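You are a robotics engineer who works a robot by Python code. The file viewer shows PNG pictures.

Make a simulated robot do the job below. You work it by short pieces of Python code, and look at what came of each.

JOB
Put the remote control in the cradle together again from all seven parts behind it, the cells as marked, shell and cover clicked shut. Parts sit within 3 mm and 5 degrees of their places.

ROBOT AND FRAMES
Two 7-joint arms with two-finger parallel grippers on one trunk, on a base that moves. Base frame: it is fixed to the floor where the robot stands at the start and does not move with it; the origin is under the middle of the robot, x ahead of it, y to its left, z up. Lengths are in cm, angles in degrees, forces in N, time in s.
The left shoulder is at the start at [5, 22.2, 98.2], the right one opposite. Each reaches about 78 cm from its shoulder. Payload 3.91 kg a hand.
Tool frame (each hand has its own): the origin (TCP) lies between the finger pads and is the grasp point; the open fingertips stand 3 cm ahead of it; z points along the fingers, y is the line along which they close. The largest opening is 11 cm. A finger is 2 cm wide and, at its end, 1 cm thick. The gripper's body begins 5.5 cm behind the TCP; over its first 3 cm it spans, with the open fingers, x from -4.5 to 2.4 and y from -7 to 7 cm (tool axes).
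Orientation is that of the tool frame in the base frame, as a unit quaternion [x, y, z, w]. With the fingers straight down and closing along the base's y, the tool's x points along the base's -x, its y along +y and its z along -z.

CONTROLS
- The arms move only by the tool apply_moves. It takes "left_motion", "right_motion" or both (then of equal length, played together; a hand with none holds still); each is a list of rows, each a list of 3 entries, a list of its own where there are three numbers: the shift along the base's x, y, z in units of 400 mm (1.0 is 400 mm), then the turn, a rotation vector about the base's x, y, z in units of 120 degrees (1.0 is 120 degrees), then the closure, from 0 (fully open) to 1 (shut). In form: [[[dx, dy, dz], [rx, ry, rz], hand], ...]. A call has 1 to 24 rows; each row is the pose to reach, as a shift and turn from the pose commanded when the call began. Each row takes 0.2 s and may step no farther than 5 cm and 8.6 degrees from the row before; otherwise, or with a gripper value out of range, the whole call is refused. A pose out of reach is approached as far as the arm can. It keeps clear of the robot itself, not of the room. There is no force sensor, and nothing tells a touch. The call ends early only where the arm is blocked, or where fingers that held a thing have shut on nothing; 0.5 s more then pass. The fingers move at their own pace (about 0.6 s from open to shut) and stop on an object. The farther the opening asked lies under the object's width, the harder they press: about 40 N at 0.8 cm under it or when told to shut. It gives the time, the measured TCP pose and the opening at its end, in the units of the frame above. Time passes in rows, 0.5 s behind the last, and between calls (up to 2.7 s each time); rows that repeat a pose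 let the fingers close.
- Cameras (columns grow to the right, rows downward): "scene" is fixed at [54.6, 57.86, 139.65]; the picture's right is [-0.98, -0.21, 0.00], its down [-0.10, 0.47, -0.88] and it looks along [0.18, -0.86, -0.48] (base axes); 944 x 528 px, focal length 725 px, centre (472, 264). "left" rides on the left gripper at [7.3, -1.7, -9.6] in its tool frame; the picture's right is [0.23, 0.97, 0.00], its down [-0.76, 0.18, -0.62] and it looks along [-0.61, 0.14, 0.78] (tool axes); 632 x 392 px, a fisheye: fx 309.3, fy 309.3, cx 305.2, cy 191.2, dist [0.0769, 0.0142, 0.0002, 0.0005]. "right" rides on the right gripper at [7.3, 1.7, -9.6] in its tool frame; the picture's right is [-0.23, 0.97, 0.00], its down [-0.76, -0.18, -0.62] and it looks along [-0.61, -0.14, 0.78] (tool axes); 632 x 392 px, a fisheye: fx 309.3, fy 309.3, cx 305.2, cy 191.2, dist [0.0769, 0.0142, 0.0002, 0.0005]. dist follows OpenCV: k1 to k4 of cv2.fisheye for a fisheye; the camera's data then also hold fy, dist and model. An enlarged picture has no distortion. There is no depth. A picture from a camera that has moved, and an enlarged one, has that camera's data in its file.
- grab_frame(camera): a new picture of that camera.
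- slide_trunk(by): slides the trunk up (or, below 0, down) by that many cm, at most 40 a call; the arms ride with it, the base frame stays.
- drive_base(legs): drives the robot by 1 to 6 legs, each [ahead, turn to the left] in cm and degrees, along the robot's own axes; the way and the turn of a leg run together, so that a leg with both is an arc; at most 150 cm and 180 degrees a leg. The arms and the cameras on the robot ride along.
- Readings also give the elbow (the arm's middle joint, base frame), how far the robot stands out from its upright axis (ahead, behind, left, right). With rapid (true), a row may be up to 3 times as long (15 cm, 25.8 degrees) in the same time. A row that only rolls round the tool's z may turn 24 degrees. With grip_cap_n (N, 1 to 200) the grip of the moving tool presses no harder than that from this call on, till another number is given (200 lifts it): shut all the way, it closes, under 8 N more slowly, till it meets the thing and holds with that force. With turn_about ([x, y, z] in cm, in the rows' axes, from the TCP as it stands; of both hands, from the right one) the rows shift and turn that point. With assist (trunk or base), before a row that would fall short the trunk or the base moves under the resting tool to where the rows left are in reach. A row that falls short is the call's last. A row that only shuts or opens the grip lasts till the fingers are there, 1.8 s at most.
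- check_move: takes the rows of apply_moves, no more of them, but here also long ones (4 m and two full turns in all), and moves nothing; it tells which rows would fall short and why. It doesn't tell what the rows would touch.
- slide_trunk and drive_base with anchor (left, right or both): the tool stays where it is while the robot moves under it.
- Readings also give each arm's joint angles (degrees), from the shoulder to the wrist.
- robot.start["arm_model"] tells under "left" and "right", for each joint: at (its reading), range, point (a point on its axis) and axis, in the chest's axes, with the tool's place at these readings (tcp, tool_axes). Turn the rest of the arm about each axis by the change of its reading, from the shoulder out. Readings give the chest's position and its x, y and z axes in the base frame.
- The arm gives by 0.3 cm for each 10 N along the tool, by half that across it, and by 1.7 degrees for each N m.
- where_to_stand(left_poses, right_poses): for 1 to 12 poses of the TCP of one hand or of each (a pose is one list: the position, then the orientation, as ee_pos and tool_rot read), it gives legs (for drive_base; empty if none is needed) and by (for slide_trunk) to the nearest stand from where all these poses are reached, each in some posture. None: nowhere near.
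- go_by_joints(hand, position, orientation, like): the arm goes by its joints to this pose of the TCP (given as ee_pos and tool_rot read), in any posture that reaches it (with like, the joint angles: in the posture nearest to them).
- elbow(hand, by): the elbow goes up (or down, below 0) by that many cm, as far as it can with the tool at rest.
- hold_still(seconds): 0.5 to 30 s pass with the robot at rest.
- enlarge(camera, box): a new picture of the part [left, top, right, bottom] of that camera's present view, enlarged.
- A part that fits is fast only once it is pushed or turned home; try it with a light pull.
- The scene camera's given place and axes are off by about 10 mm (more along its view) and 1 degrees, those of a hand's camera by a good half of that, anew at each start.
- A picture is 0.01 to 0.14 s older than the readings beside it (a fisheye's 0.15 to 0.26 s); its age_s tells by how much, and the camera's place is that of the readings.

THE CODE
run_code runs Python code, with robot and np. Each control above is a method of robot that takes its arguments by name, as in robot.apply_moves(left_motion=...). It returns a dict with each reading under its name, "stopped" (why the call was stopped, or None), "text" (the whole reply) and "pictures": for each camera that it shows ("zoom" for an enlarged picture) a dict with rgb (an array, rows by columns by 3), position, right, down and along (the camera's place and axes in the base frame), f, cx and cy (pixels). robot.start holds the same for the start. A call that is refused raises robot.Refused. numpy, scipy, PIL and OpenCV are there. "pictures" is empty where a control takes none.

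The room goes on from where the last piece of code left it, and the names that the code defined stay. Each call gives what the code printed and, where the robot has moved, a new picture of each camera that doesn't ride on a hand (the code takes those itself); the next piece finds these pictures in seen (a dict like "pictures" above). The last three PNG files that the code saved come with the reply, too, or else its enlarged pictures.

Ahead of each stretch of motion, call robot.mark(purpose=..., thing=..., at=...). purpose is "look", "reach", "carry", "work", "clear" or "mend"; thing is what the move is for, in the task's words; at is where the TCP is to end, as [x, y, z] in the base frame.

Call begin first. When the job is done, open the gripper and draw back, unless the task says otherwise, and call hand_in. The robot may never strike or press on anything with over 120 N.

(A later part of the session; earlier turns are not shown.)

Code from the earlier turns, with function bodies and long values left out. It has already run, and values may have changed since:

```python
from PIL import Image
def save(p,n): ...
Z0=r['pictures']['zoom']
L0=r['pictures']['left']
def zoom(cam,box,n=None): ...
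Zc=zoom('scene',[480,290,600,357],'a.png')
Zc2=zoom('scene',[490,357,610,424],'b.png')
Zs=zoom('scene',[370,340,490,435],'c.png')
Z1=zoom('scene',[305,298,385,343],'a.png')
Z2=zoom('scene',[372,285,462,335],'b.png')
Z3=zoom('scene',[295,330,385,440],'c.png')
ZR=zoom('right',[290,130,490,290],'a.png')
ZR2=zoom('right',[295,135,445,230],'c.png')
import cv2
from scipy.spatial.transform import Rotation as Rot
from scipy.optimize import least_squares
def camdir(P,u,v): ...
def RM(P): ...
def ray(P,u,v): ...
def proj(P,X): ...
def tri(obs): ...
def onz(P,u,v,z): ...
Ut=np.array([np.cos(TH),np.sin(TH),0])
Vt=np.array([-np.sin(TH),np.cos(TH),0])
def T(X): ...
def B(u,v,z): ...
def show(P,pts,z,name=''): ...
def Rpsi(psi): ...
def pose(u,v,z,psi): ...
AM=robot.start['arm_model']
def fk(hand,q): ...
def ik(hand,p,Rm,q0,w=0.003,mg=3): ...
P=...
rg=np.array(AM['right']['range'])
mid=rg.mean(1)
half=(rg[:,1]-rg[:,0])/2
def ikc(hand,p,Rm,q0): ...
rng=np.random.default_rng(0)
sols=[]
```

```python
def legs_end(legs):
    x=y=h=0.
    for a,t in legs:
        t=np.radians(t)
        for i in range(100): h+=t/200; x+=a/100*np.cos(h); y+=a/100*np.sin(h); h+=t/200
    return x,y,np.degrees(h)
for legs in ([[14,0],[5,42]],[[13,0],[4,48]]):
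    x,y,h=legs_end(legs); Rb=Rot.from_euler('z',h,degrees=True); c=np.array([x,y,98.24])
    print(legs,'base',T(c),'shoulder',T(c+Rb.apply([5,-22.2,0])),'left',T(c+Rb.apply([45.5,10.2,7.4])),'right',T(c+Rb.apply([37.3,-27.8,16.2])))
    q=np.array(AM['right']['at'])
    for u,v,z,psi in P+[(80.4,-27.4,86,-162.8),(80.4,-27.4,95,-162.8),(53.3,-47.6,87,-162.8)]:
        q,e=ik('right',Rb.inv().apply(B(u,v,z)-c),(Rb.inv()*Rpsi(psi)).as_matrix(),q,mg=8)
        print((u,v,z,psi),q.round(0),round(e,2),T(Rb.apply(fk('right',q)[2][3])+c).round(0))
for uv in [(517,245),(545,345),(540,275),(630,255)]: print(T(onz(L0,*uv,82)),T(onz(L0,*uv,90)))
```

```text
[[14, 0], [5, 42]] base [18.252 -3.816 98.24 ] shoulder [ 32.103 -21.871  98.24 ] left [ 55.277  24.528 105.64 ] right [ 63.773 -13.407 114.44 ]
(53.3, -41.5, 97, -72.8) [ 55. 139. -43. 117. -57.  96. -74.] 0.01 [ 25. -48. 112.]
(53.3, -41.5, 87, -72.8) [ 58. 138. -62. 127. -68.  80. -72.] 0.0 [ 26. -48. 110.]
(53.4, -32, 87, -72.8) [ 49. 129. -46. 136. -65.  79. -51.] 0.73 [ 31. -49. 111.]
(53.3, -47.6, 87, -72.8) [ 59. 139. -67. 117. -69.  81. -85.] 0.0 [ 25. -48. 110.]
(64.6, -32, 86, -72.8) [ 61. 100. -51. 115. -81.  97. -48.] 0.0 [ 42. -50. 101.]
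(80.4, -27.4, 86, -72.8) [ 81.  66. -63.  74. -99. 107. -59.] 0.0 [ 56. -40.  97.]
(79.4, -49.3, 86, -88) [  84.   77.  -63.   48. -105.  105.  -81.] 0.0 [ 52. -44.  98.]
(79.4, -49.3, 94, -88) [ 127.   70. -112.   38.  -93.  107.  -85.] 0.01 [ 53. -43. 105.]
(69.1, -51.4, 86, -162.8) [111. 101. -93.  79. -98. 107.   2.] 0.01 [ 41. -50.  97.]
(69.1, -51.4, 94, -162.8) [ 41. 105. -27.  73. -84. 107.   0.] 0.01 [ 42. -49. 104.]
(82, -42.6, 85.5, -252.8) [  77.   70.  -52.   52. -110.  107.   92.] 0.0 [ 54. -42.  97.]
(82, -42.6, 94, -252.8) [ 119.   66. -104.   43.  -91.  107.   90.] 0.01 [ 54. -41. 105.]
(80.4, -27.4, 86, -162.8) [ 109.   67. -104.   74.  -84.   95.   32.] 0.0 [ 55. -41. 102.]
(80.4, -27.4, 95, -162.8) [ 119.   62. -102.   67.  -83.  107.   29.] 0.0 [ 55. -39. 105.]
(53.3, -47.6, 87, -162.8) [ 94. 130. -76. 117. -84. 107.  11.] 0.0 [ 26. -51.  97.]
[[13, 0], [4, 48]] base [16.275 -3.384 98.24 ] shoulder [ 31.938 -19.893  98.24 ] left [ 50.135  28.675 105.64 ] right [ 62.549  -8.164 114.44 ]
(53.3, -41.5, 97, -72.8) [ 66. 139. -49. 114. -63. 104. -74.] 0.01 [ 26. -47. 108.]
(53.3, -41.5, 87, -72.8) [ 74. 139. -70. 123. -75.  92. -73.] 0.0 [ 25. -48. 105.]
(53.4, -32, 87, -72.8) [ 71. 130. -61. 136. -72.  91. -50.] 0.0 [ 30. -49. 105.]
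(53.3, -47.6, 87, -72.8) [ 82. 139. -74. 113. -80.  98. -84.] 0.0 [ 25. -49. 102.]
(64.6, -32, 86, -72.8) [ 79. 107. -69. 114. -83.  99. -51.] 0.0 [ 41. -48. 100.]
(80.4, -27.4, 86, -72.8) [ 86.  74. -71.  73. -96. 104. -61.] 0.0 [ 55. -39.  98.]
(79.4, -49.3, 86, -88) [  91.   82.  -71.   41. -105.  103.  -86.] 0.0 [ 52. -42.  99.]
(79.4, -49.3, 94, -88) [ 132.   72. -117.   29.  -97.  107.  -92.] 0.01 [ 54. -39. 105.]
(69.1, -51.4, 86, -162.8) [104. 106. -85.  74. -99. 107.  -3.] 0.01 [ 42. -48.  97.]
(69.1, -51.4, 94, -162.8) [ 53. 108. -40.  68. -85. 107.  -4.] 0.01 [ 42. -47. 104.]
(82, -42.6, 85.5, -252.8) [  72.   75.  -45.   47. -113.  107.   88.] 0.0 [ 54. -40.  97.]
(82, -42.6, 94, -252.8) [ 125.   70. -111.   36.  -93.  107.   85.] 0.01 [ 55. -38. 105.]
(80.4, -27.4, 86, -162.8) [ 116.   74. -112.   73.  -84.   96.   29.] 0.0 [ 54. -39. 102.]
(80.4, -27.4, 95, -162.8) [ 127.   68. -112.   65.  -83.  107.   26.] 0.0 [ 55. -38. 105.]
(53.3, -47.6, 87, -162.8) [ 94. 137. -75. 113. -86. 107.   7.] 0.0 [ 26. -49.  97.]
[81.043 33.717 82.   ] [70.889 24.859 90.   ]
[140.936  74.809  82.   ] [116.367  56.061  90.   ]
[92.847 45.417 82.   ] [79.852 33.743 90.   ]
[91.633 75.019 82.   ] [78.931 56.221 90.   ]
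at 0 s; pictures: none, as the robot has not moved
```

```python
legs=[[15,0],[3.5,44]]
x,y,h=legs_end(legs); Rb=Rot.from_euler('z',h,degrees=True); c=np.array([x,y,106.24])
robot.mark(purpose='reach',thing='red window of the remote control',at=[float(a) for a in c+Rb.apply([37.3,-27.8,16.2])])
r=robot.drive_base(legs=legs); print(r['text'])
if not r['stopped']:
    r=robot.slide_trunk(by=8); print(r['text'])
last=r
R1=robot.grab_frame(camera='right')['pictures']['right']; save(R1,'a.png')
L1=robot.grab_frame(camera='left')['pictures']['left']; save(L1,'b.png')
```

```text
clock: 3.6
left_ee_pos: [43.88, 40.08, 105.59]
left_tool_rot: [-0.372, 0.928, 0.0, 0.001]
left_opening: 11.01
left_joint angles: [117.6, 20.8, -80.7, 71.8, -69.6, 115.1, -122.2]
left_elbow: [18.28, 44.47, 111.74]
right_ee_pos: [64.13, 6.77, 114.49]
right_tool_rot: [-0.372, 0.928, 0.0, 0.0]
right_opening: 11.0
right_joint angles: [-16.3, 143.7, 44.8, 77.5, -40.2, 111.3, -152.8]
right_elbow: [54.27, -17.59, 121.53]
trunk travel left (down, up): [-22.4, 25.9]
robot x, y, heading: [18.17, 1.14, 43.4]
stands out: [50.2, 29.3, 37.7, 46.0]
chest position: [17.85, 1.33, 98.25]
chest axes: [[0.7244, 0.6894, -0.0001], [-0.6894, 0.7244, -0.0001], [0.0, 0.0002, 1.0]]
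clock: 5.1
left_ee_pos: [43.9, 39.96, 113.48]
left_tool_rot: [-0.372, 0.928, 0.0, 0.001]
left_opening: 11.01
left_joint angles: [117.6, 20.9, -80.8, 71.9, -69.6, 115.1, -122.2]
left_elbow: [18.65, 44.55, 119.71]
right_ee_pos: [64.27, 6.83, 122.41]
right_tool_rot: [-0.372, 0.928, 0.0, 0.0]
right_opening: 11.0
right_joint angles: [-16.2, 143.7, 44.5, 77.6, -40.1, 111.1, -152.8]
right_elbow: [54.15, -17.64, 129.56]
trunk travel left (down, up): [-30.4, 17.9]
robot x, y, heading: [18.17, 1.14, 43.4]
stands out: [50.2, 29.3, 37.7, 46.0]
chest position: [17.95, 1.26, 106.22]
chest axes: [[0.7242, 0.6896, -0.0001], [-0.6896, 0.7242, 0.0], [0.0001, 0.0001, 1.0]]
at 5 s; pictures: scene, a.png, b.png
```

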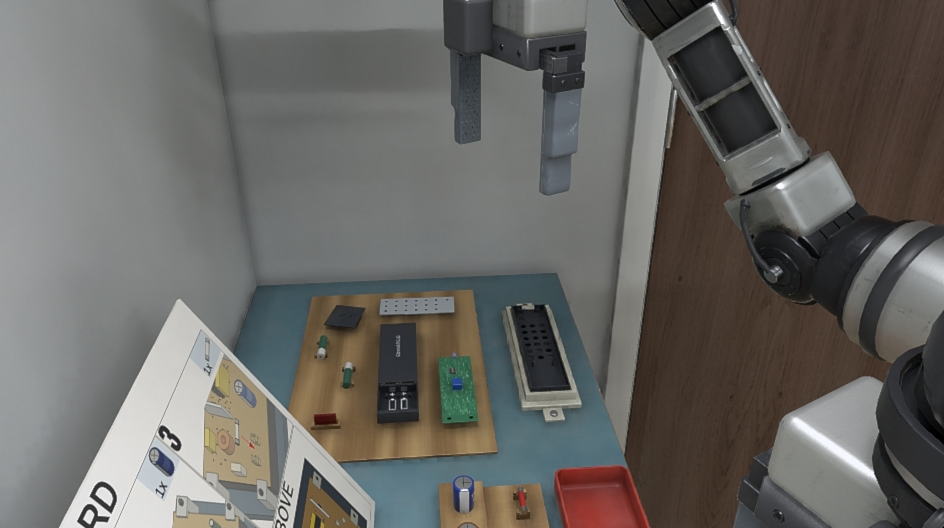

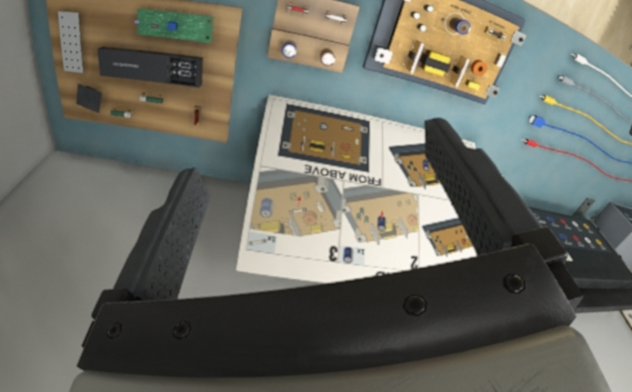

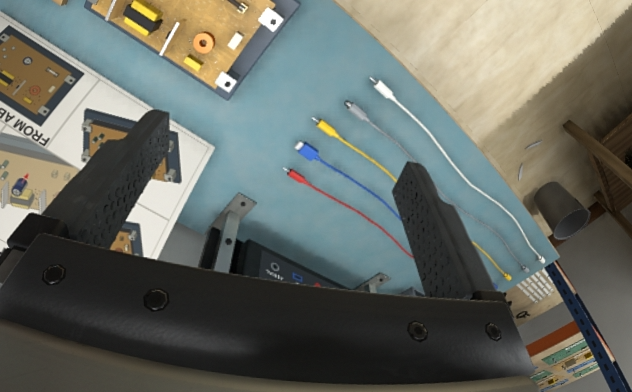

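```python
PICS={}
def rd(r): return dict(p=np.array(r['right_ee_pos']),R=Rot.from_quat(r['right_tool_rot']),op=r['right_opening'],q=np.array(r['right_joint angles']),chest=np.array(r['chest position']),cax=np.array(r['chest axes']))
ST={0:rd(robot.start),1:rd(last)}
def Z(name,cam,box,st=None,f=None):
    p=zoom(cam,box,f); p['cam']=cam; p['st']=max(ST) if st is None else st; PICS[name]=p; return p
Z('r1a','right',[50,0,215,135],f='a.png')
Z('s1f','scene',[430,80,610,200],f='b.png')
Z('r1b','right',[70,70,140,130],f='c.png')
Z('r1c','right',[145,40,215,130])
Z('r1f1','right',[150,150,230,230]); Z('r1f2','right',[405,100,485,180])
for k in ('r1a','r1b'): print({a:b for a,b in PICS[k].items() if a!='rgb'})
r=robot.grab_frame(camera='right'); print(r['text'])
```

```text
{'position': array([ 57.89,   3.13, 131.97]), 'right': array([-0.506,  0.863, -0.001]), 'down': array([0.674, 0.396, 0.624]), 'along': array([ 0.538,  0.315, -0.781]), 'f': 765.9, 'cx': 862.1, 'cy': 710.5, 'age_s': 0.224, 'cam': 'right', 'st': 1}
{'position': array([ 57.89,   3.13, 131.97]), 'right': array([-0.506,  0.863, -0.001]), 'down': array([0.674, 0.396, 0.624]), 'along': array([ 0.538,  0.315, -0.781]), 'f': 1802.1, 'cx': 1680.9, 'cy': 943.4, 'age_s': 0.224, 'cam': 'right', 'st': 1}
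taken
at 5 s; pictures: a.png, b.png, c.png
```

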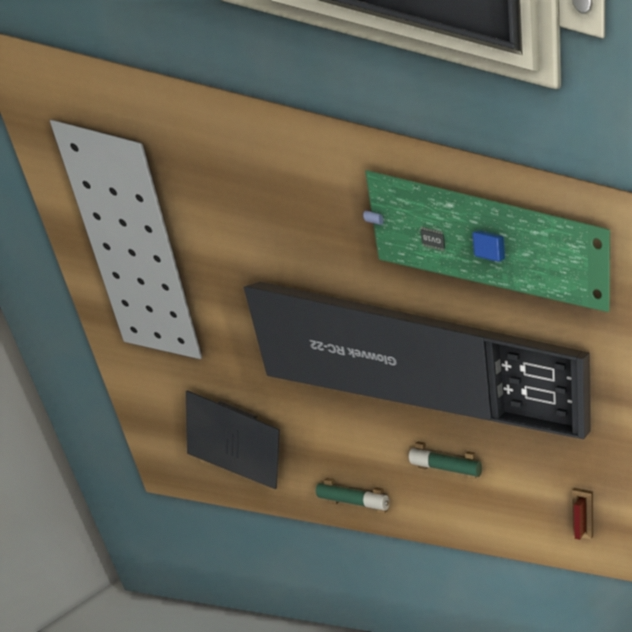

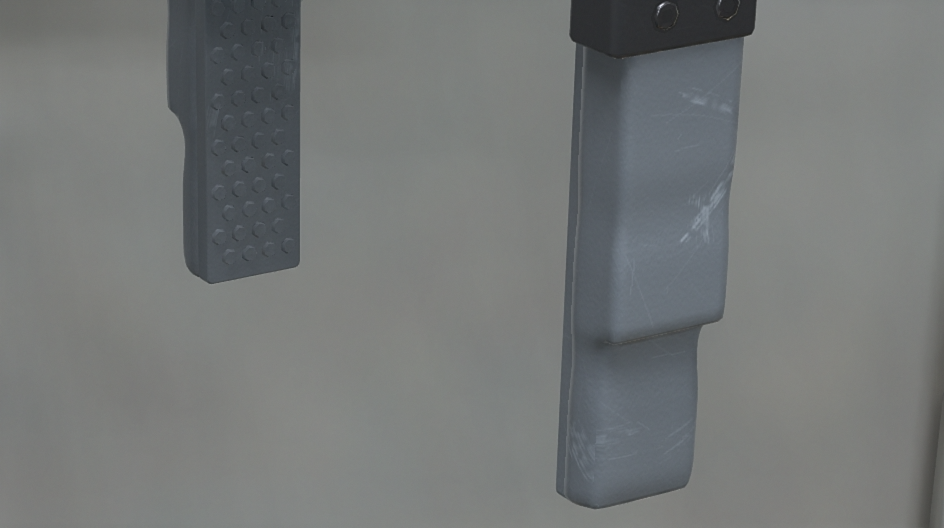

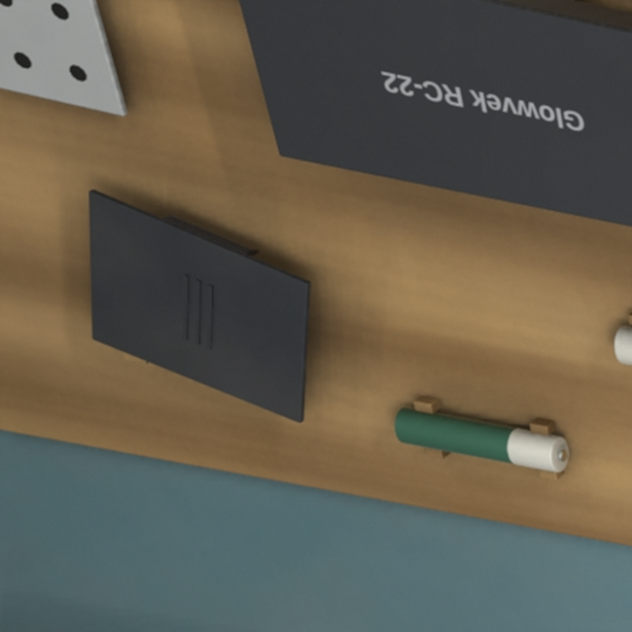

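```python
save(PICS['r1f1'],'a.png');save(PICS['r1f2'],'b.png');save(PICS['r1c'],'c.png')
```

```text
at 5 s; pictures: a.png, b.png, c.png
```

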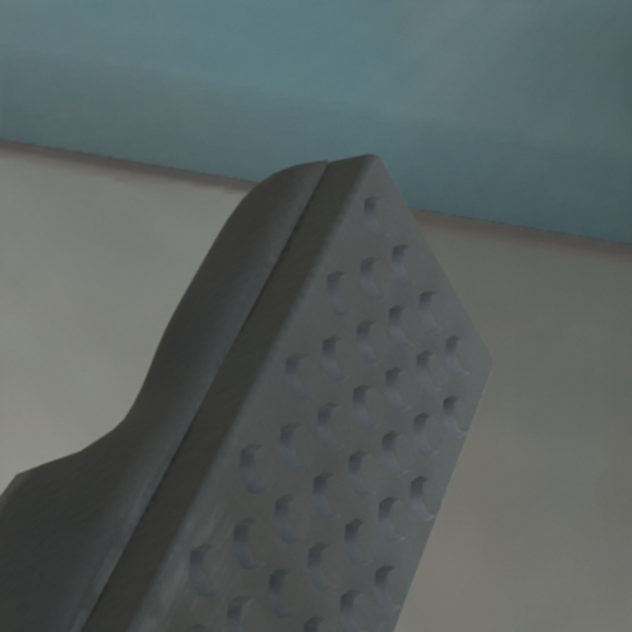

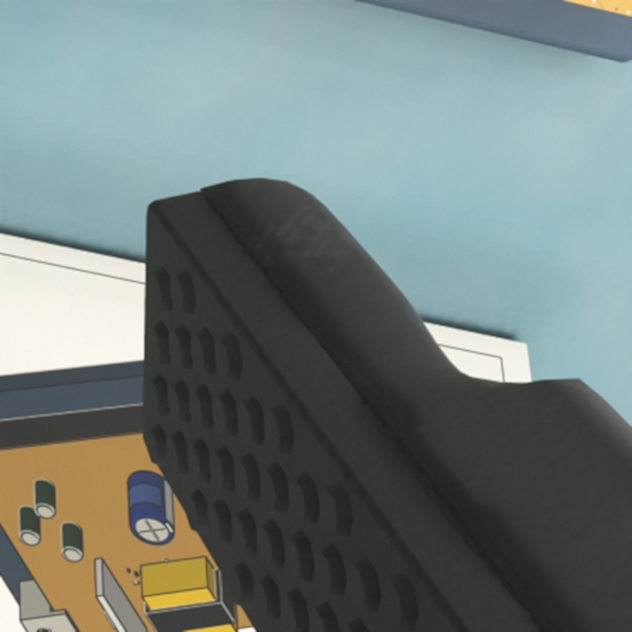

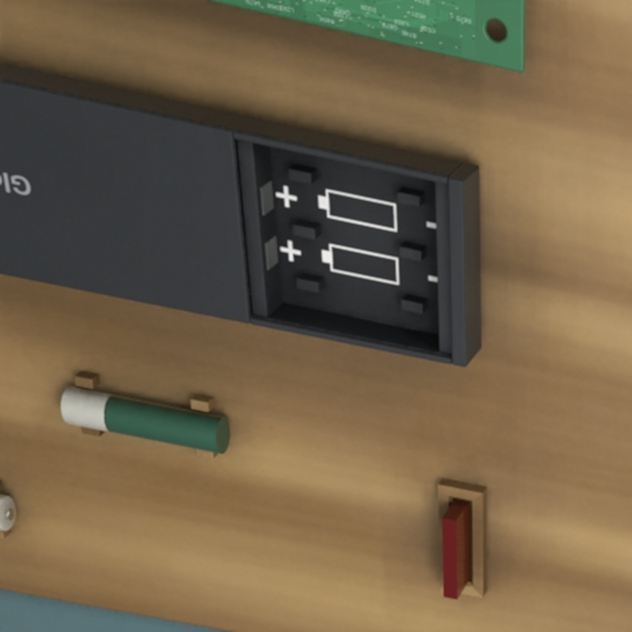

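```python
from scipy.interpolate import PchipInterpolator
CMD=dict(x=np.r_[T([64.19,6.82,122.44]),43.6,11.0,0.,0.])   # u,v,z,psi,opening,tilt about u,tilt about v
LOG=[]
def Rof(x): return Rot.from_rotvec(np.radians(x[5]*Ut+x[6]*Vt))*Rpsi(x[3])
def full(w):
    w=list(w); return np.array(w+list(CMD['x'][len(w):]),float)
def plan(wps,v=3.5,w=8.2,nmin=2):
    W=np.array([CMD['x']]+[full(a) for a in wps])
    def cost(D): return np.maximum.reduce([np.linalg.norm(D[:,:3],axis=1)/v,np.linalg.norm(D[:,[3,5,6]],axis=1)/w,np.abs(D[:,4])/4,np.full(len(D),1e-6)])
    s=np.r_[0,np.cumsum(cost(np.diff(W,axis=0)))]
    X=PchipInterpolator(s,W)(np.linspace(0,s[-1],600))
    c=np.r_[0,np.cumsum(cost(np.diff(X,axis=0)))]
    n=max(nmin,int(np.ceil(c[-1])))
    while True:
        k=np.arange(n); sp=np.minimum(1,np.minimum((k+1)/2.,(n-k)/2.5))
        if sp.sum()>=c[-1]: break
        n+=1
    tt=np.cumsum(sp)/sp.sum()*c[-1]
    return np.array([np.interp(tt,c,X[:,j]) for j in range(7)]).T
def rows(X,x0):
    out=[]
    for x in X:
        out.append([[float(a) for a in (B(*x[:3])-B(*x0[:3]))/40],[float(a) for a in np.degrees((Rof(x)*Rof(x0).inv()).as_rotvec())/120],float(np.clip(1-x[4]/11,0,1))])
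    return out
def play(X,**kw):
    global last
    X=np.array(X)
    for i in range(0,len(X),24):
        Xi=X[i:i+24]
        last=robot.apply_moves(right_motion=rows(Xi,CMD['x']),**kw)
        CMD['x']=Xi[-1].copy()
        s=rd(last); s['cmd']=CMD['x'].copy(); ST[max(ST)+1]=s
        e=np.degrees((s['R']*Rof(CMD['x']).inv()).as_rotvec())
        print('st',max(ST),'n',len(Xi),'cmd',CMD['x'].round(2),'\n   err',(T(s['p'])-CMD['x'][:3]).round(2),'rot',T(e).round(2),'op',s['op'],'q',s['q'],'elbow',T(last['right_elbow']).round(0),'chest z',s['chest'][2],'t',last['clock'])
        if last['stopped'] or 'short' in last['text']:
            print('STOPPED',last['text']); return False
    return True
def go(*wps,v=3.5,w=8.2,nmin=2,**kw): return play(plan(wps,v,w,nmin),**kw)
def chk(*wps,**kw):
    X=plan(wps,**kw); print(len(X),robot.check_move(right_motion=rows(X[:24],CMD['x']))['text'])
def mark(p,t,w): robot.mark(purpose=p,thing=t,at=[round(float(a),2) for a in B(*w[:3])])
chk((68,-25,101,-85,8))
```

```text
17 every row is in reach
at 5 s; pictures: scene
```

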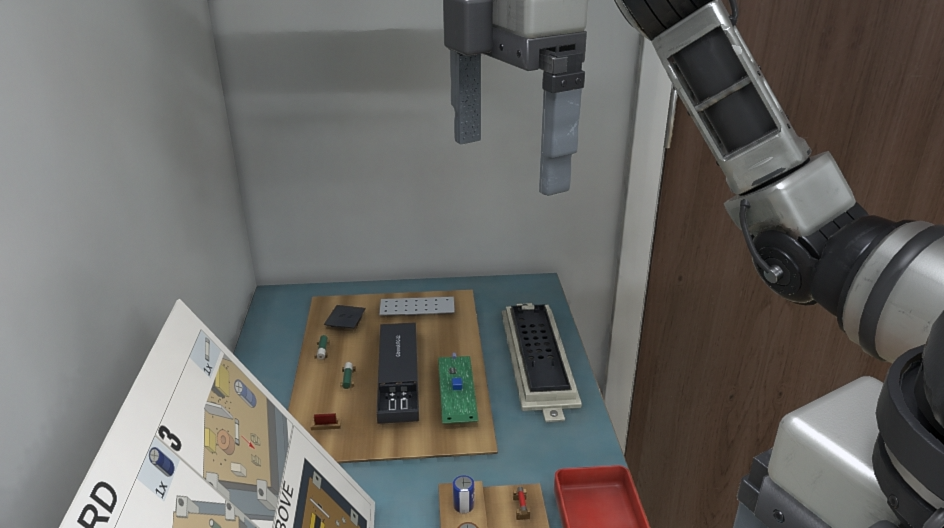

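```python
mark('reach','red window of the remote control',(80.4,-27.4,86.3))
go((71,-25,102,-88,8))
R2=robot.grab_frame(camera='right')['pictures']['right']; save(R2,'a.png')
```

```text
st 2 n 18 cmd [ 71. -25. 102. -88.   8.   0.   0.] 
   err [-0.08  0.05  0.22] rot [ 0.    0.   -0.22] op 7.92 q [ -9.  133.5   1.1  96.5 -47.5  77.4 -42.5] elbow [ 46. -39. 126.] chest z 106.19 t 9.3
at 9 s; pictures: scene, a.png
```

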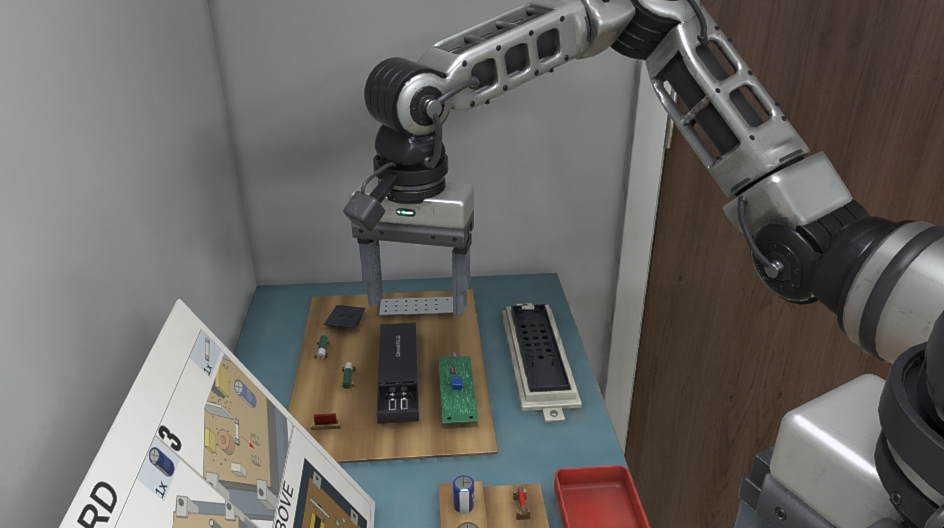

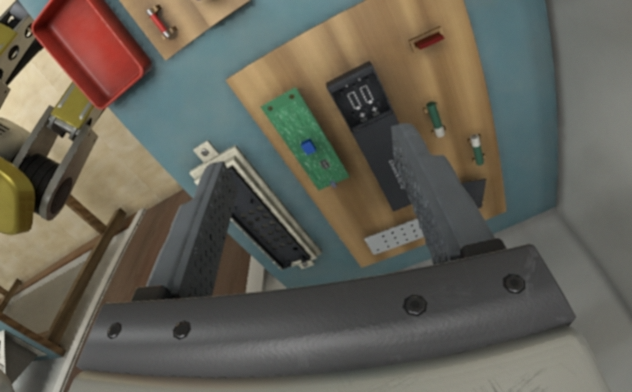

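```python
Z('r2a','right',[250,55,400,200],f='a.png')
Z('r2b','right',[395,10,465,75],f='b.png')
Z('r2c','right',[355,200,430,270],f='c.png')
Z('r2d','right',[410,90,500,215])
Z('r2e','right',[225,180,330,280])
Z('s2f','scene',[345,255,485,335])
Z('r2f1','right',[180,135,260,215]); Z('r2f2','right',[370,105,450,185])
```

```text
at 9 s; pictures: a.png, b.png, c.png
```

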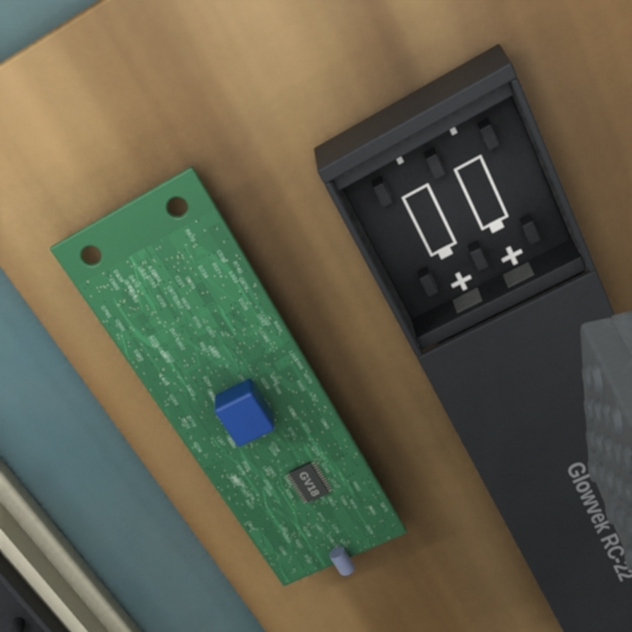

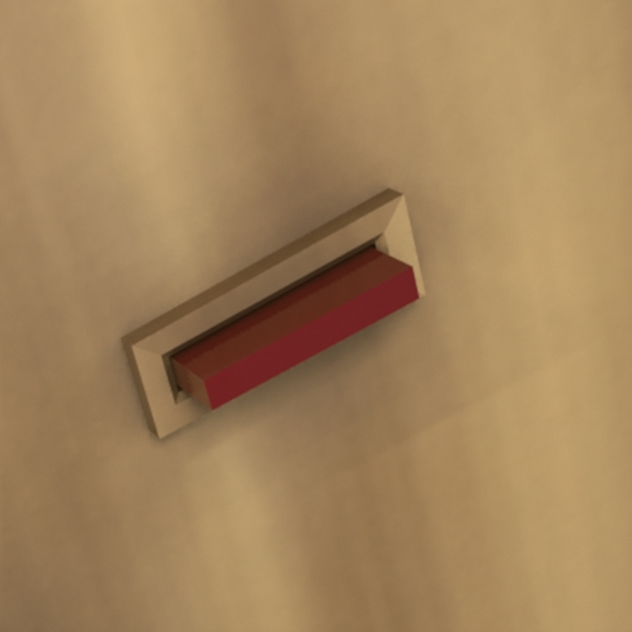

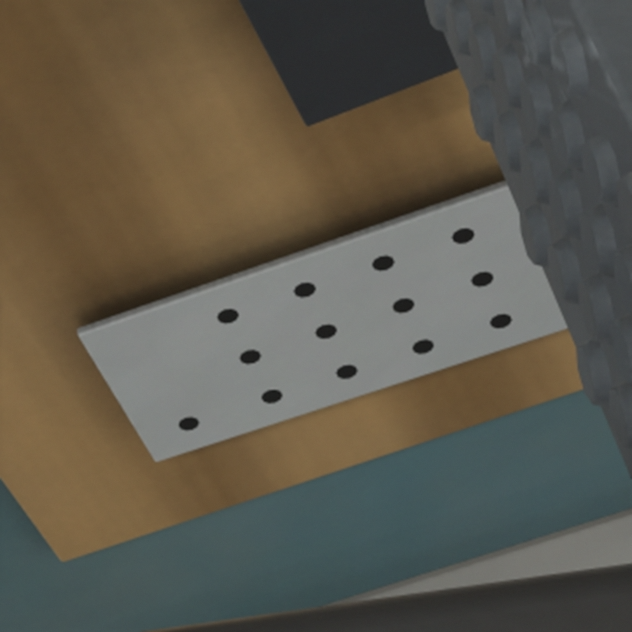

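```python
save(PICS['r2d'],'a.png');save(PICS['r2e'],'b.png');save(PICS['s2f'],'c.png')
```

```text
at 9 s; pictures: a.png, b.png, c.png
```

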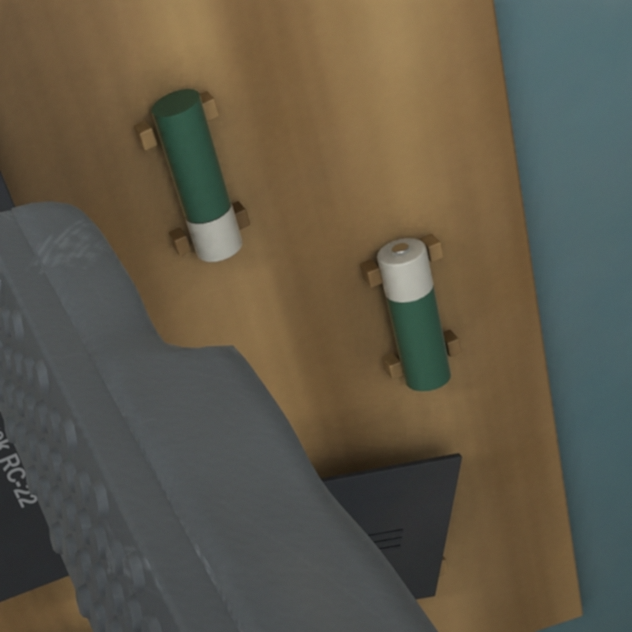

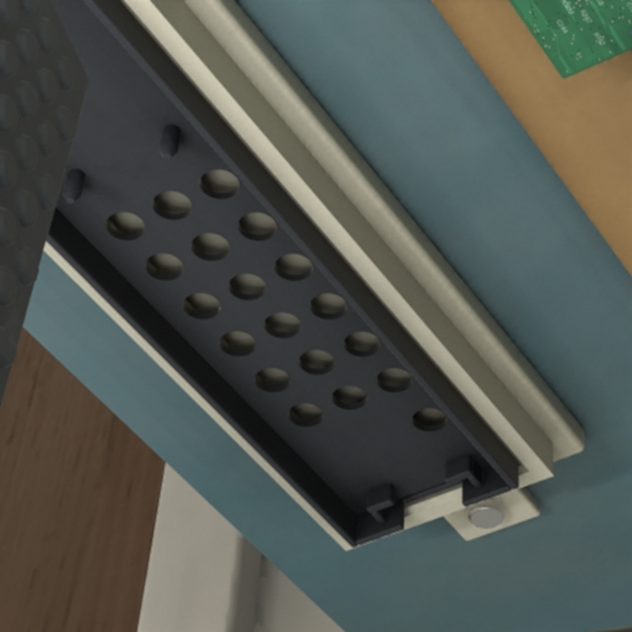

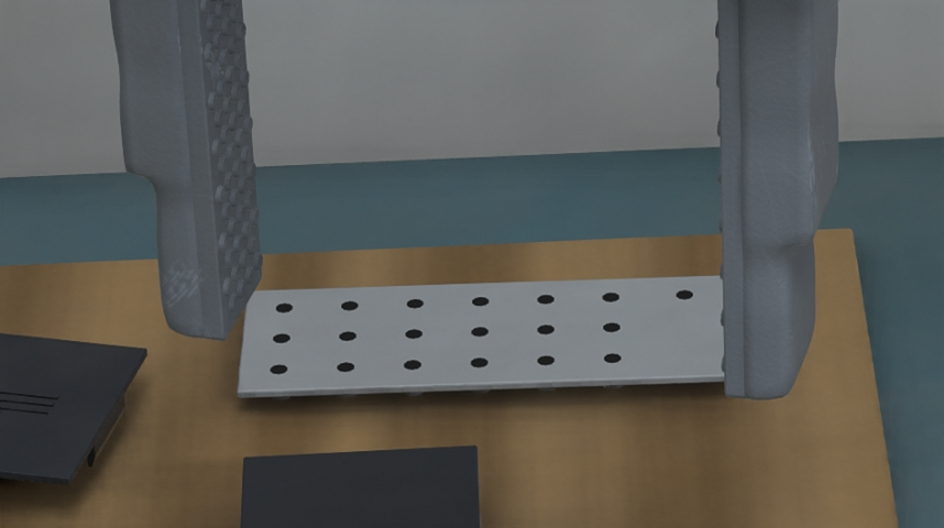

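```python
for n,p in dict(Z0=Z0,Zc=Zc,Zc2=Zc2,Zs=Zs,Z1=Z1,Z2=Z2,Z3=Z3).items(): p['cam']='scene';p['st']=0;PICS[n]=p
for n,p in dict(ZR=ZR,ZR2=ZR2).items(): p['cam']='right';p['st']=0;PICS[n]=p
TM=np.array([Ut,Vt,[0,0,1]])
def blob(n,u,v,r=10,dark=True):
    g=PICS[n]['rgb'].astype(float).mean(2)
    for _ in range(3):
        u0,v0=int(round(u)),int(round(v)); a=g[max(v0-r,0):v0+r+1,max(u0-r,0):u0+r+1]
        a=-a if dark else a
        bg=np.median(np.r_[a[0],a[-1],a[:,0],a[:,-1]]); pk=np.percentile(a,97)
        w=np.clip(((a-bg)/(pk-bg)-0.25)/0.5,0,1); yy,xx=np.mgrid[:a.shape[0],:a.shape[1]]
        u=max(u0-r,0)+(w*xx).sum()/w.sum(); v=max(v0-r,0)+(w*yy).sum()/w.sum()
    return u+.5,v+.5
for n in ('ZR','r1a','r2a'):
    p=PICS[n]; s=ST[p['st']]; print(s['R'].inv().apply(p['position']-s['p']),(s['R'].inv()*Rot.from_matrix(RM(p))).as_matrix().T.round(4).tolist())
    pp,RR,_=fk('right',s['q']); print('  fk-reading',s['chest']+s['cax'].T@pp-s['p'])
OBS=[]
def ob(pt,n,u,v,s=1.5,b=None):
    if b: u,v=blob(n,u,v,abs(b),b>0); s=min(s,0.7)
    OBS.append((pt,n,u,v,s))
ob('m0','Z2',789,156,b=18);ob('m0','ZR',117,425,b=5);ob('m0','ZR2',143,595,b=7);ob('m0','r1a',74,147,b=8);ob('m0','r2c',189,424,b=16)
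ob('m1a','Z2',671,159,b=18);ob('m1a','r1a',87,185,b=8);ob('m1a','r2c',272,397,b=16)
ob('m1c','Z2',674,257,b=18);ob('m1c','r1a',139,198,b=8);ob('m1c','r2c',228,316,b=16);ob('m1c','ZR2',201,596,b=7)
ob('m4c','Z2',356,267,b=18);ob('m4c','r1a',165,288,b=8);ob('m4c','r2c',463,236,b=16)
ob('m6c','Z2',144,274,b=18);ob('m6c','r1a',180,340,b=8);ob('m6c','ZR',197,480,b=5)
ob('m6a','Z2',152,176,b=18);ob('m6a','r1a',133,329,b=8);ob('m6a','ZR',168,490,b=4)
ob('ph1','Zs',579,435);ob('ph1','r1a',597.5,294,1);ob('ph1','r1c',497,30);ob('ph1','r2a',177.5,207)
ob('ph2','Zs',700,429);ob('ph2','r1a',597.5,244,1);ob('ph2','r2a',91,255.5)
ob('plus1','Zs',262,302,b=-15);ob('plus1','r1c',290,251,b=-14);ob('plus1','r2a',511,256,b=-12)
ob('plus2','Zs',326,299,b=-15);ob('plus2','r1c',287,197,b=-14);ob('plus2','r2a',461,281,b=-12)
ob('plus1','ZR2',594,536,1.5)
ob('pc1','Zs',517,97);ob('pc1','r1a',378,260);ob('pc1','r2a',405,534);ob('pc1','ZR2',433,519)
ob('pc2','Zs',695,89);ob('pc2','r1a',366,171);ob('pc2','r2a',284,586);ob('pc2','ZR2',402,466)
ob('tc1','Z0',532,53);ob('tc1','s2f',851,229);ob('tc1','r2c',63,562);ob('tc1','ZR2',44,563)
ob('tc2','Z0',109,70);ob('tc2','r1a',146,492);ob('tc2','r2d',582,614)
ob('w1','Z3',346.5,405);ob('w1','r2b',419,297);ob('w1','r1c',443,596)
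ob('w2','Z3',453,400.5);ob('w2','r2b',213,410);ob('w2','r1c',443,516)
ob('w3','Z3',454,410.5);ob('w3','r2b',204,377);ob('w3','r1c',457,518)
ob('w4','Z3',346,415.5);ob('w4','r2b',412,266);ob('w4','r1c',457,598)
ob('sh1','Z2',88,414);ob('sh1','r1b',280,156);ob('sh1','ZR',268,473)
ob('sh2','Z2',459,396);ob('sh2','r2c',307,126);ob('sh2','r1a',245,288)
ob('cv1','Z1',374,80);ob('cv1','r1b',93,338);ob('cv1','r2d',435,597)
ob('cv2','Z1',715,115);ob('cv2','r1b',89,192)
ob('cv3','Z1',580,346);ob('cv3','r1b',308,284)
ob('cv4','Z1',222,306);ob('cv4','r1b',301,422);ob('cv4','r2d',461,457)
ob('h0','Zc',327,233.5);ob('h0','r2e',429,419);ob('h0','ZR2',176,425)
ob('h1c','Zc',483,278.5);ob('h1c','r2e',306,414)
ob('h1b','Zc',411.5,282);ob('h1b','r2e',349,397);ob('h1b','ZR2',195,393)
ob('h5b','Zc',464.5,477);ob('h5b','r2e',210.5,246.5);ob('h5b','ZR2',318,339)
ob('h5a','Zc',389.5,481);ob('h5a','r2e',257.5,226);ob('h5a','ZR2',330,358)
# fingertips: ('F',sx,sy)
ob(('F',1,-1),'r1f1',377,153,3);ob(('F',-1,-1),'r1f1',495,364,3);ob(('F',1,1),'r1f2',147,203,3);ob(('F',-1,1),'r1f2',143,441,3)
ob(('F',-1,-1),'s1f',209,284,2);ob(('F',1,-1),'s1f',300,266,2);ob(('F',-1,1),'s1f',556,493,2)
ob(('F',1,1),'s2f',224,339,2);ob(('F',1,-1),'s2f',726,396,2);ob(('F',-1,1),'s2f',262,280,3)
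save(PICS['r2f1'],'a.png');save(PICS['r2f2'],'b.png')
```

```text
[ 7.2   1.67 -9.63] [[-0.228, 0.9737, 0.0003], [-0.7618, -0.1782, -0.6228], [-0.6064, -0.1422, 0.7824]]
  fk-reading [0.034 0.02  0.135]
[ 7.169  1.731 -9.56 ] [[-0.2301, 0.9732, 0.0005], [-0.7606, -0.1795, -0.6239], [-0.6071, -0.144, 0.7815]]
  fk-reading [-0.083 -0.018  0.061]
[ 7.181  1.694 -9.49 ] [[-0.2263, 0.974, 0.0017], [-0.7621, -0.176, -0.6231], [-0.6067, -0.1423, 0.7821]]
  fk-reading [ 0.051 -0.042 -0.072]
at 9 s; pictures: a.png, b.png
```

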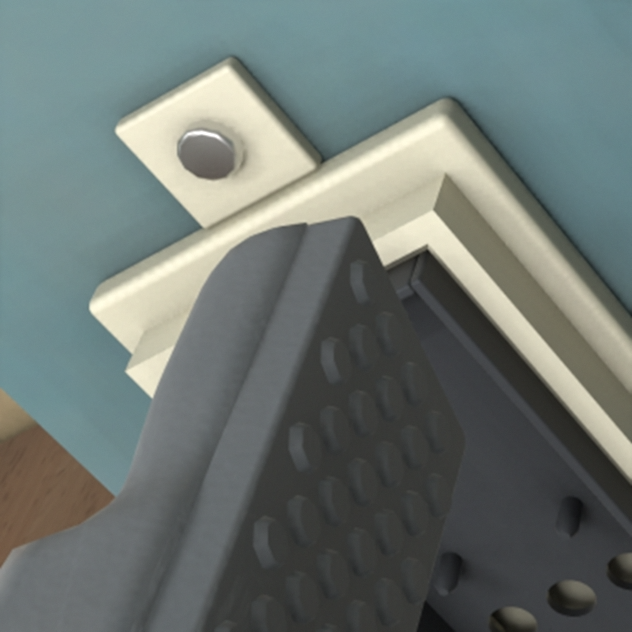

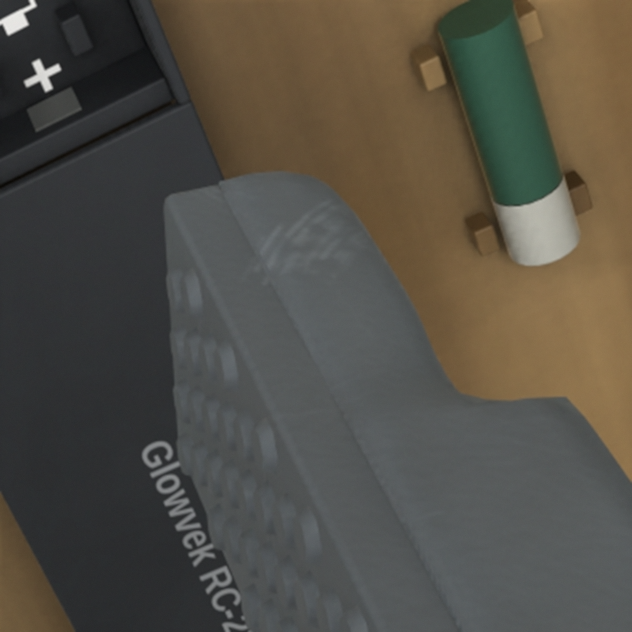

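```python
ob(('F',1,-1),'r2f1',360,215,3);ob(('F',-1,-1),'r2f1',467,440,3);ob(('F',1,1),'r2f2',164,197,3);ob(('F',-1,1),'r2f2',179,452,4)
from scipy.sparse import lil_matrix
def rv(a): return cv2.Rodrigues(np.radians(np.array(a,float)))[0]
def rvi(M): return np.degrees(cv2.Rodrigues(M)[0].ravel())
CAL={}
def campic(st):
    for p in PICS.values():
        if p['cam']=='right' and p['st']==st: return p
def nominal():
    ts=[];Rs=[]
    for st,s in ST.items():
        p=campic(st)
        if p is None: continue
        ts.append(s['R'].inv().apply(p['position']-s['p'])); Rs.append(s['R'].as_matrix().T@RM(p))
    CAL['nt']=np.mean(ts,0); CAL['nR']=Rot.from_matrix(np.array(Rs)).mean().as_matrix(); CAL['tsd']=np.std(ts,0)
def hand0(st):
    s=ST[st]; p=campic(st); R=s['R'].as_matrix(); t=s['p']
    if p is not None:
        R2=RM(p)@CAL['nR'].T; R=Rot.from_matrix(np.array([R,R2,R2,R2])).mean().as_matrix(); t=0.35*t+0.65*(p['position']-R@CAL['nt'])
    return TM@R,TM@t
SR0=TM@RM(Z0); Sp0=TM@Z0['position']
def pj(P,R,t,X):
    d=(np.array(X)-t)@R; return np.stack([P['cx']+P['f']*d[...,0]/d[...,2],P['cy']+P['f']*d[...,1]/d[...,2]],-1)
def hand(st=None):
    st=max(ST) if st is None else st
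    R,t=hand0(st); d=CAL.get('dh',{}).get(st,np.zeros(6)); return rv(d[3:])@R,t+d[:3]
def cpose(n):
    P=PICS[n]; g=CAL.get('g',np.r_[np.zeros(12),1,0,3])
    if P['cam']=='scene': return rv(g[3:6])@SR0,Sp0+g[:3]
    R,t=hand(P['st']); return R@rv(g[9:12])@CAL['nR'],t+R@(CAL['nt']+g[6:9])
def cray(n,u,v):
    R,t=cpose(n); return t,R@camdir(PICS[n],u,v)
def ctri(*obs):
    A=np.zeros((3,3));b=np.zeros(3);rs=[cray(*o) for o in obs]
    for o,d in rs:
        M=np.eye(3)-np.outer(d,d);A+=M;b+=M@o
    X=np.linalg.solve(A,b)
    return X,np.array([np.linalg.norm(np.cross(X-o,d)) for o,d in rs])
def con(n,u,v,val,ax=2):
    o,d=cray(n,u,v); return o+d*(val-o[ax])/d[ax]
def cproj(n,X): return pj(PICS[n],*cpose(n),X)
def BA(verbose=True):
    nominal()
    names=sorted({o[0] for o in OBS if isinstance(o[0],str) and sum(1 for a in OBS if a[0]==o[0])>1})
    sts=sorted({PICS[o[1]]['st'] for o in OBS})
    H0={s:hand0(s) for s in sts}
    X0=np.array([ctri(*[o[1:4] for o in OBS if o[0]==n])[0] for n in names])
    g0=np.r_[np.zeros(12),1,0,3]; gs=np.r_[1.3,1.3,1.3,1,1,1,.6,.6,.6,.6,.6,.6,.1,.1,.05]
    x0=np.r_[CAL.get('g',g0),np.zeros(6*len(sts)),X0.ravel()]; k=15+6*len(sts)
    O=[o for o in OBS if not isinstance(o[0],str) or o[0] in names]
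    def f(x):
        g=x[:15]; dh=x[15:k].reshape(-1,6); X=x[k:].reshape(-1,3)
        H={s:(rv(dh[i,3:])@H0[s][0],H0[s][1]+dh[i,:3]) for i,s in enumerate(sts)}
        Rm=rv(g[9:12])@CAL['nR']; tm=CAL['nt']+g[6:9]
        C={s:(H[s][0]@Rm,H[s][1]+H[s][0]@tm) for s in sts}; Sc=(rv(g[3:6])@SR0,Sp0+g[:3])
        res=[]
        for pt,n,u,v,sg in O:
            P=PICS[n]; s=P['st']
            Y=X[names.index(pt)] if isinstance(pt,str) else H[s][1]+H[s][0]@np.array([pt[1]*g[12],pt[2]*(ST[s]['op']/2+g[13]),g[14]])
            res.append((pj(P,*(Sc if P['cam']=='scene' else C[s]),Y)-[u,v])/sg)
        return np.r_[np.ravel(res),(g-g0)/gs,(dh/np.r_[.04,.04,.04,.05,.05,.05]).ravel()]
    s=least_squares(f,x0,loss='soft_l1',f_scale=2.,max_nfev=25)
    CAL['g']=s.x[:15]; CAL['dh']={st:s.x[15+6*i:21+6*i] for i,st in enumerate(sts)}; CAL['X']=dict(zip(names,s.x[k:].reshape(-1,3)))
    sd=np.sqrt(np.diag(np.linalg.inv(s.jac.T@s.jac)))
    r=s.fun[:2*len(O)].reshape(-1,2)
    print('rms',np.sqrt((r**2).mean()).round(2),'g',CAL['g'],'\nsd',sd[:15],'pt sd',sd[k:k+3],'tsd',CAL['tsd'])
    print('bad',[(o[0],o[1],(a*o[4]).round(1).tolist()) for o,a in zip(O,r) if np.abs(a).max()>2.2])
    for st in sts: print(st,CAL['dh'][st])
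    if verbose:
        for n in names: print(n,CAL['X'][n].round(2),end='; ')
BA()
```

```text
rms 4.11 g [-0.494 -1.304 -0.294  0.128 -0.349  1.101  0.713 -0.114 -0.171 -0.17  -0.477  0.033  0.963  0.02   2.514] 
sd [0.338 0.306 0.415 0.097 0.064 0.121 0.049 0.027 0.392 0.059 0.073 0.101 0.01  0.027 0.392] pt sd [0.36  0.279 0.498] tsd [0.013 0.025 0.057]
bad [('m0', 'r1a', [-1.2, -2.1]), ('m1c', 'r1a', [-0.8, -1.6]), ('tc2', 'Z0', [6.0, -3.5]), ('tc2', 'r1a', [17.0, 6.7]), ('cv1', 'r1b', [4.1, 3.5]), ('cv2', 'Z1', [-11.9, -1.8]), ('cv2', 'r1b', [16.9, 13.0]), ('cv3', 'r1b', [12.7, 7.1]), ('h1c', 'Zc', [1.6, 4.4]), ('h1c', 'r2e', [78.6, 17.6]), (('F', -1, -1), 's1f', [-4.7, -1.3]), (('F', 1, 1), 's2f', [-1.3, 8.1]), (('F', 1, -1), 's2f', [2.2, 5.2])]
0 [ 0.119  0.212  0.031  0.096 -0.193  0.432]
1 [-0.713  0.008 -0.054 -0.055  0.027 -0.01 ]
2 [-0.826  0.236  0.325  0.053  0.064 -0.399]
cv1 [ 82.28 -52.12  83.65]; cv2 [ 78.18 -50.62  83.88]; cv3 [ 79.36 -45.82  83.79]; cv4 [ 83.66 -47.44  83.48]; h0 [ 56.12 -46.83  83.17]; h1b [ 54.82 -45.23  83.13]; h1c [ 52.61 -50.25  79.64]; h5a [ 56.03 -39.37  83.12]; h5b [ 54.76 -39.39  83.12]; m0 [ 66.32 -53.59  82.78]; m1a [ 67.98 -53.51  82.86]; m1c [ 68.   -51.08  82.78]; m4c [ 72.37 -51.03  82.87]; m6a [ 75.24 -53.57  82.9 ]; m6c [ 75.28 -51.07  82.87]; pc1 [ 68.05 -38.84  83.18]; pc2 [ 63.92 -38.92  83.11]; ph1 [ 67.12 -27.04  83.08]; ph2 [ 64.6  -27.07  83.07]; plus1 [ 73.88 -32.43  82.65]; plus2 [ 72.48 -32.47  82.63]; sh1 [ 75.75 -45.82  84.09]; sh2 [ 70.93 -45.85  84.11]; tc1 [ 62.31 -57.35  82.05]; tc2 [ 85.66 -54.38  84.04]; w1 [ 82.7  -28.21  83.7 ]; w2 [ 80.19 -28.27  83.62]; w3 [ 80.17 -27.82  83.69]; w4 [ 82.69 -27.82  83.71];
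at 9 s; pictures: none, as the robot has not moved
```

```python
import scipy.optimize as so, time
class _S: pass
def least_squares_gn(f,x0,loss=None,f_scale=2.,max_nfev=12):
    x=x0.copy()
    for it in range(8):
        r=f(x); J=np.array([(f(x+1e-5*e)-r)/1e-5 for e in np.eye(len(x))]).T
        w=np.ones(len(r)) if it<2 else (1+(r/f_scale)**2)**-0.25
        dx=np.linalg.lstsq(J*w[:,None],-r*w,rcond=None)[0]; x+=dx
        if it>2 and np.abs(dx).max()<2e-3: break
    s=_S(); s.x=x; s.fun=f(x); s.jac=J*w[:,None]; return s
def ba(verbose=True):
    global least_squares
    least_squares=least_squares_gn
    try: BA(verbose)
    finally: least_squares=so.least_squares
CAL.clear(); t=time.time(); ba(); print(time.time()-t)
```

```text
rms 0.43 g [ 0.232 -0.27   0.05   0.454 -0.177  1.277  0.709 -0.054  0.197 -0.124 -0.259  0.266  0.966  0.063  2.999] 
sd [0.092 0.143 0.099 0.069 0.051 0.076 0.033 0.02  0.064 0.046 0.052 0.069 0.009 0.016 0.05 ] pt sd [0.065 0.103 0.111] tsd [0.013 0.025 0.057]
bad []
0 [ 0.034 -0.004  0.023  0.003 -0.041  0.008]
1 [-0.045  0.01   0.029 -0.006  0.026 -0.022]
2 [ 0.008 -0.006 -0.062  0.005 -0.008 -0.015]
cv1 [ 83.61 -53.83  81.47]; cv2 [ 79.23 -52.62  81.51]; cv3 [ 80.55 -47.48  81.55]; cv4 [ 84.96 -48.69  81.52]; h0 [ 56.61 -47.75  81.56]; h1b [ 55.28 -46.1   81.55]; h1c [ 53.97 -46.14  81.53]; h5a [ 56.51 -40.08  81.57]; h5b [ 55.21 -40.1   81.58]; m0 [ 67.07 -54.87  80.98]; m1a [ 68.77 -54.88  80.98]; m1c [ 68.8  -52.29  80.98]; m4c [ 73.3  -52.33  80.98]; m6a [ 76.27 -54.97  80.97]; m6c [ 76.3  -52.37  80.98]; pc1 [ 68.82 -39.62  81.52]; pc2 [ 64.58 -39.67  81.48]; ph1 [ 67.85 -27.43  81.56]; ph2 [ 65.26 -27.46  81.55]; plus1 [ 74.8  -33.03  80.97]; plus2 [ 73.35 -33.05  80.98]; sh1 [ 76.77 -46.92  82.29]; sh2 [ 71.8  -46.92  82.36];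 tc1 [ 62.97 -58.65  80.28]; tc2 [ 87.91 -58.41  80.19]; w1 [ 83.87 -28.66  82.06]; w2 [ 81.28 -28.72  82.  ]; w3 [ 81.26 -28.26  82.06]; w4 [ 83.85 -28.25  82.08]; 0.5337495803833008
at 9 s; pictures: none, as the robot has not moved
```

```python
def crop(n,box,f='a.png',k=4,pts=None):
    a=PICS[n]['rgb'].astype(np.uint8)[box[1]:box[3],box[0]:box[2]]
    a=cv2.resize(a,None,fx=k,fy=k,interpolation=cv2.INTER_CUBIC); a=(255*(a/255.)**0.6).astype(np.uint8)
    if pts is not None:
        for X in pts:
            q=(cproj(n,X)-box[:2])*k; cv2.circle(a,(int(q[0]),int(q[1])),2,(255,0,0),-1)
    Image.fromarray(a).save(f)
Z('r2g','right',[272,240,322,285]); crop('r2g',(0,0,632,632),'a.png',k=1)
Z('s2g','scene',[505,296,555,324]); crop('s2g',(0,0,944,528),'b.png',k=1)
Z('s2w','scene',[300,406,350,434]); crop('s2w',(0,0,944,528),'c.png',k=1)
for w in [(82.1,-50.7,84,-88),(82.1,-50.7,92,-88),(84.4,-44,83.5,-252.8),(84.4,-44,90,-252.8),(71.7,-53.6,83.5,-162.8)]:
    W=full(w); print(w,robot.check_move(right_motion=rows([(W+CMD['x'])/2,W],CMD['x']))['text'])
print(T(ST[2]['chest']+ST[2]['cax'].T@[5,-22.2,0]))
```

```text
(82.1, -50.7, 84, -88) right hand would fall short: row 2 (row 2: joint 1 at its end (1 is at the shoulder); short by 0.7 cm and 0.0 degrees; another posture of the arm reaches the last pose; with assist the robot looks for a place from which the rows are in reach)
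(82.1, -50.7, 92, -88) every row is in reach
(84.4, -44, 83.5, -252.8) right hand would fall short: row 2 (row 2: joint 1 at its end (1 is at the shoulder); short by 0.4 cm and 2.0 degrees; another posture of the arm reaches the last pose; with assist the robot looks for a place from which the rows are in reach)
(84.4, -44, 90, -252.8) every row is in reach
(71.7, -53.6, 83.5, -162.8) every row is in reach
[ 31.856 -21.773 106.188]
at 9 s; pictures: scene, a.png, b.png, c.png
```

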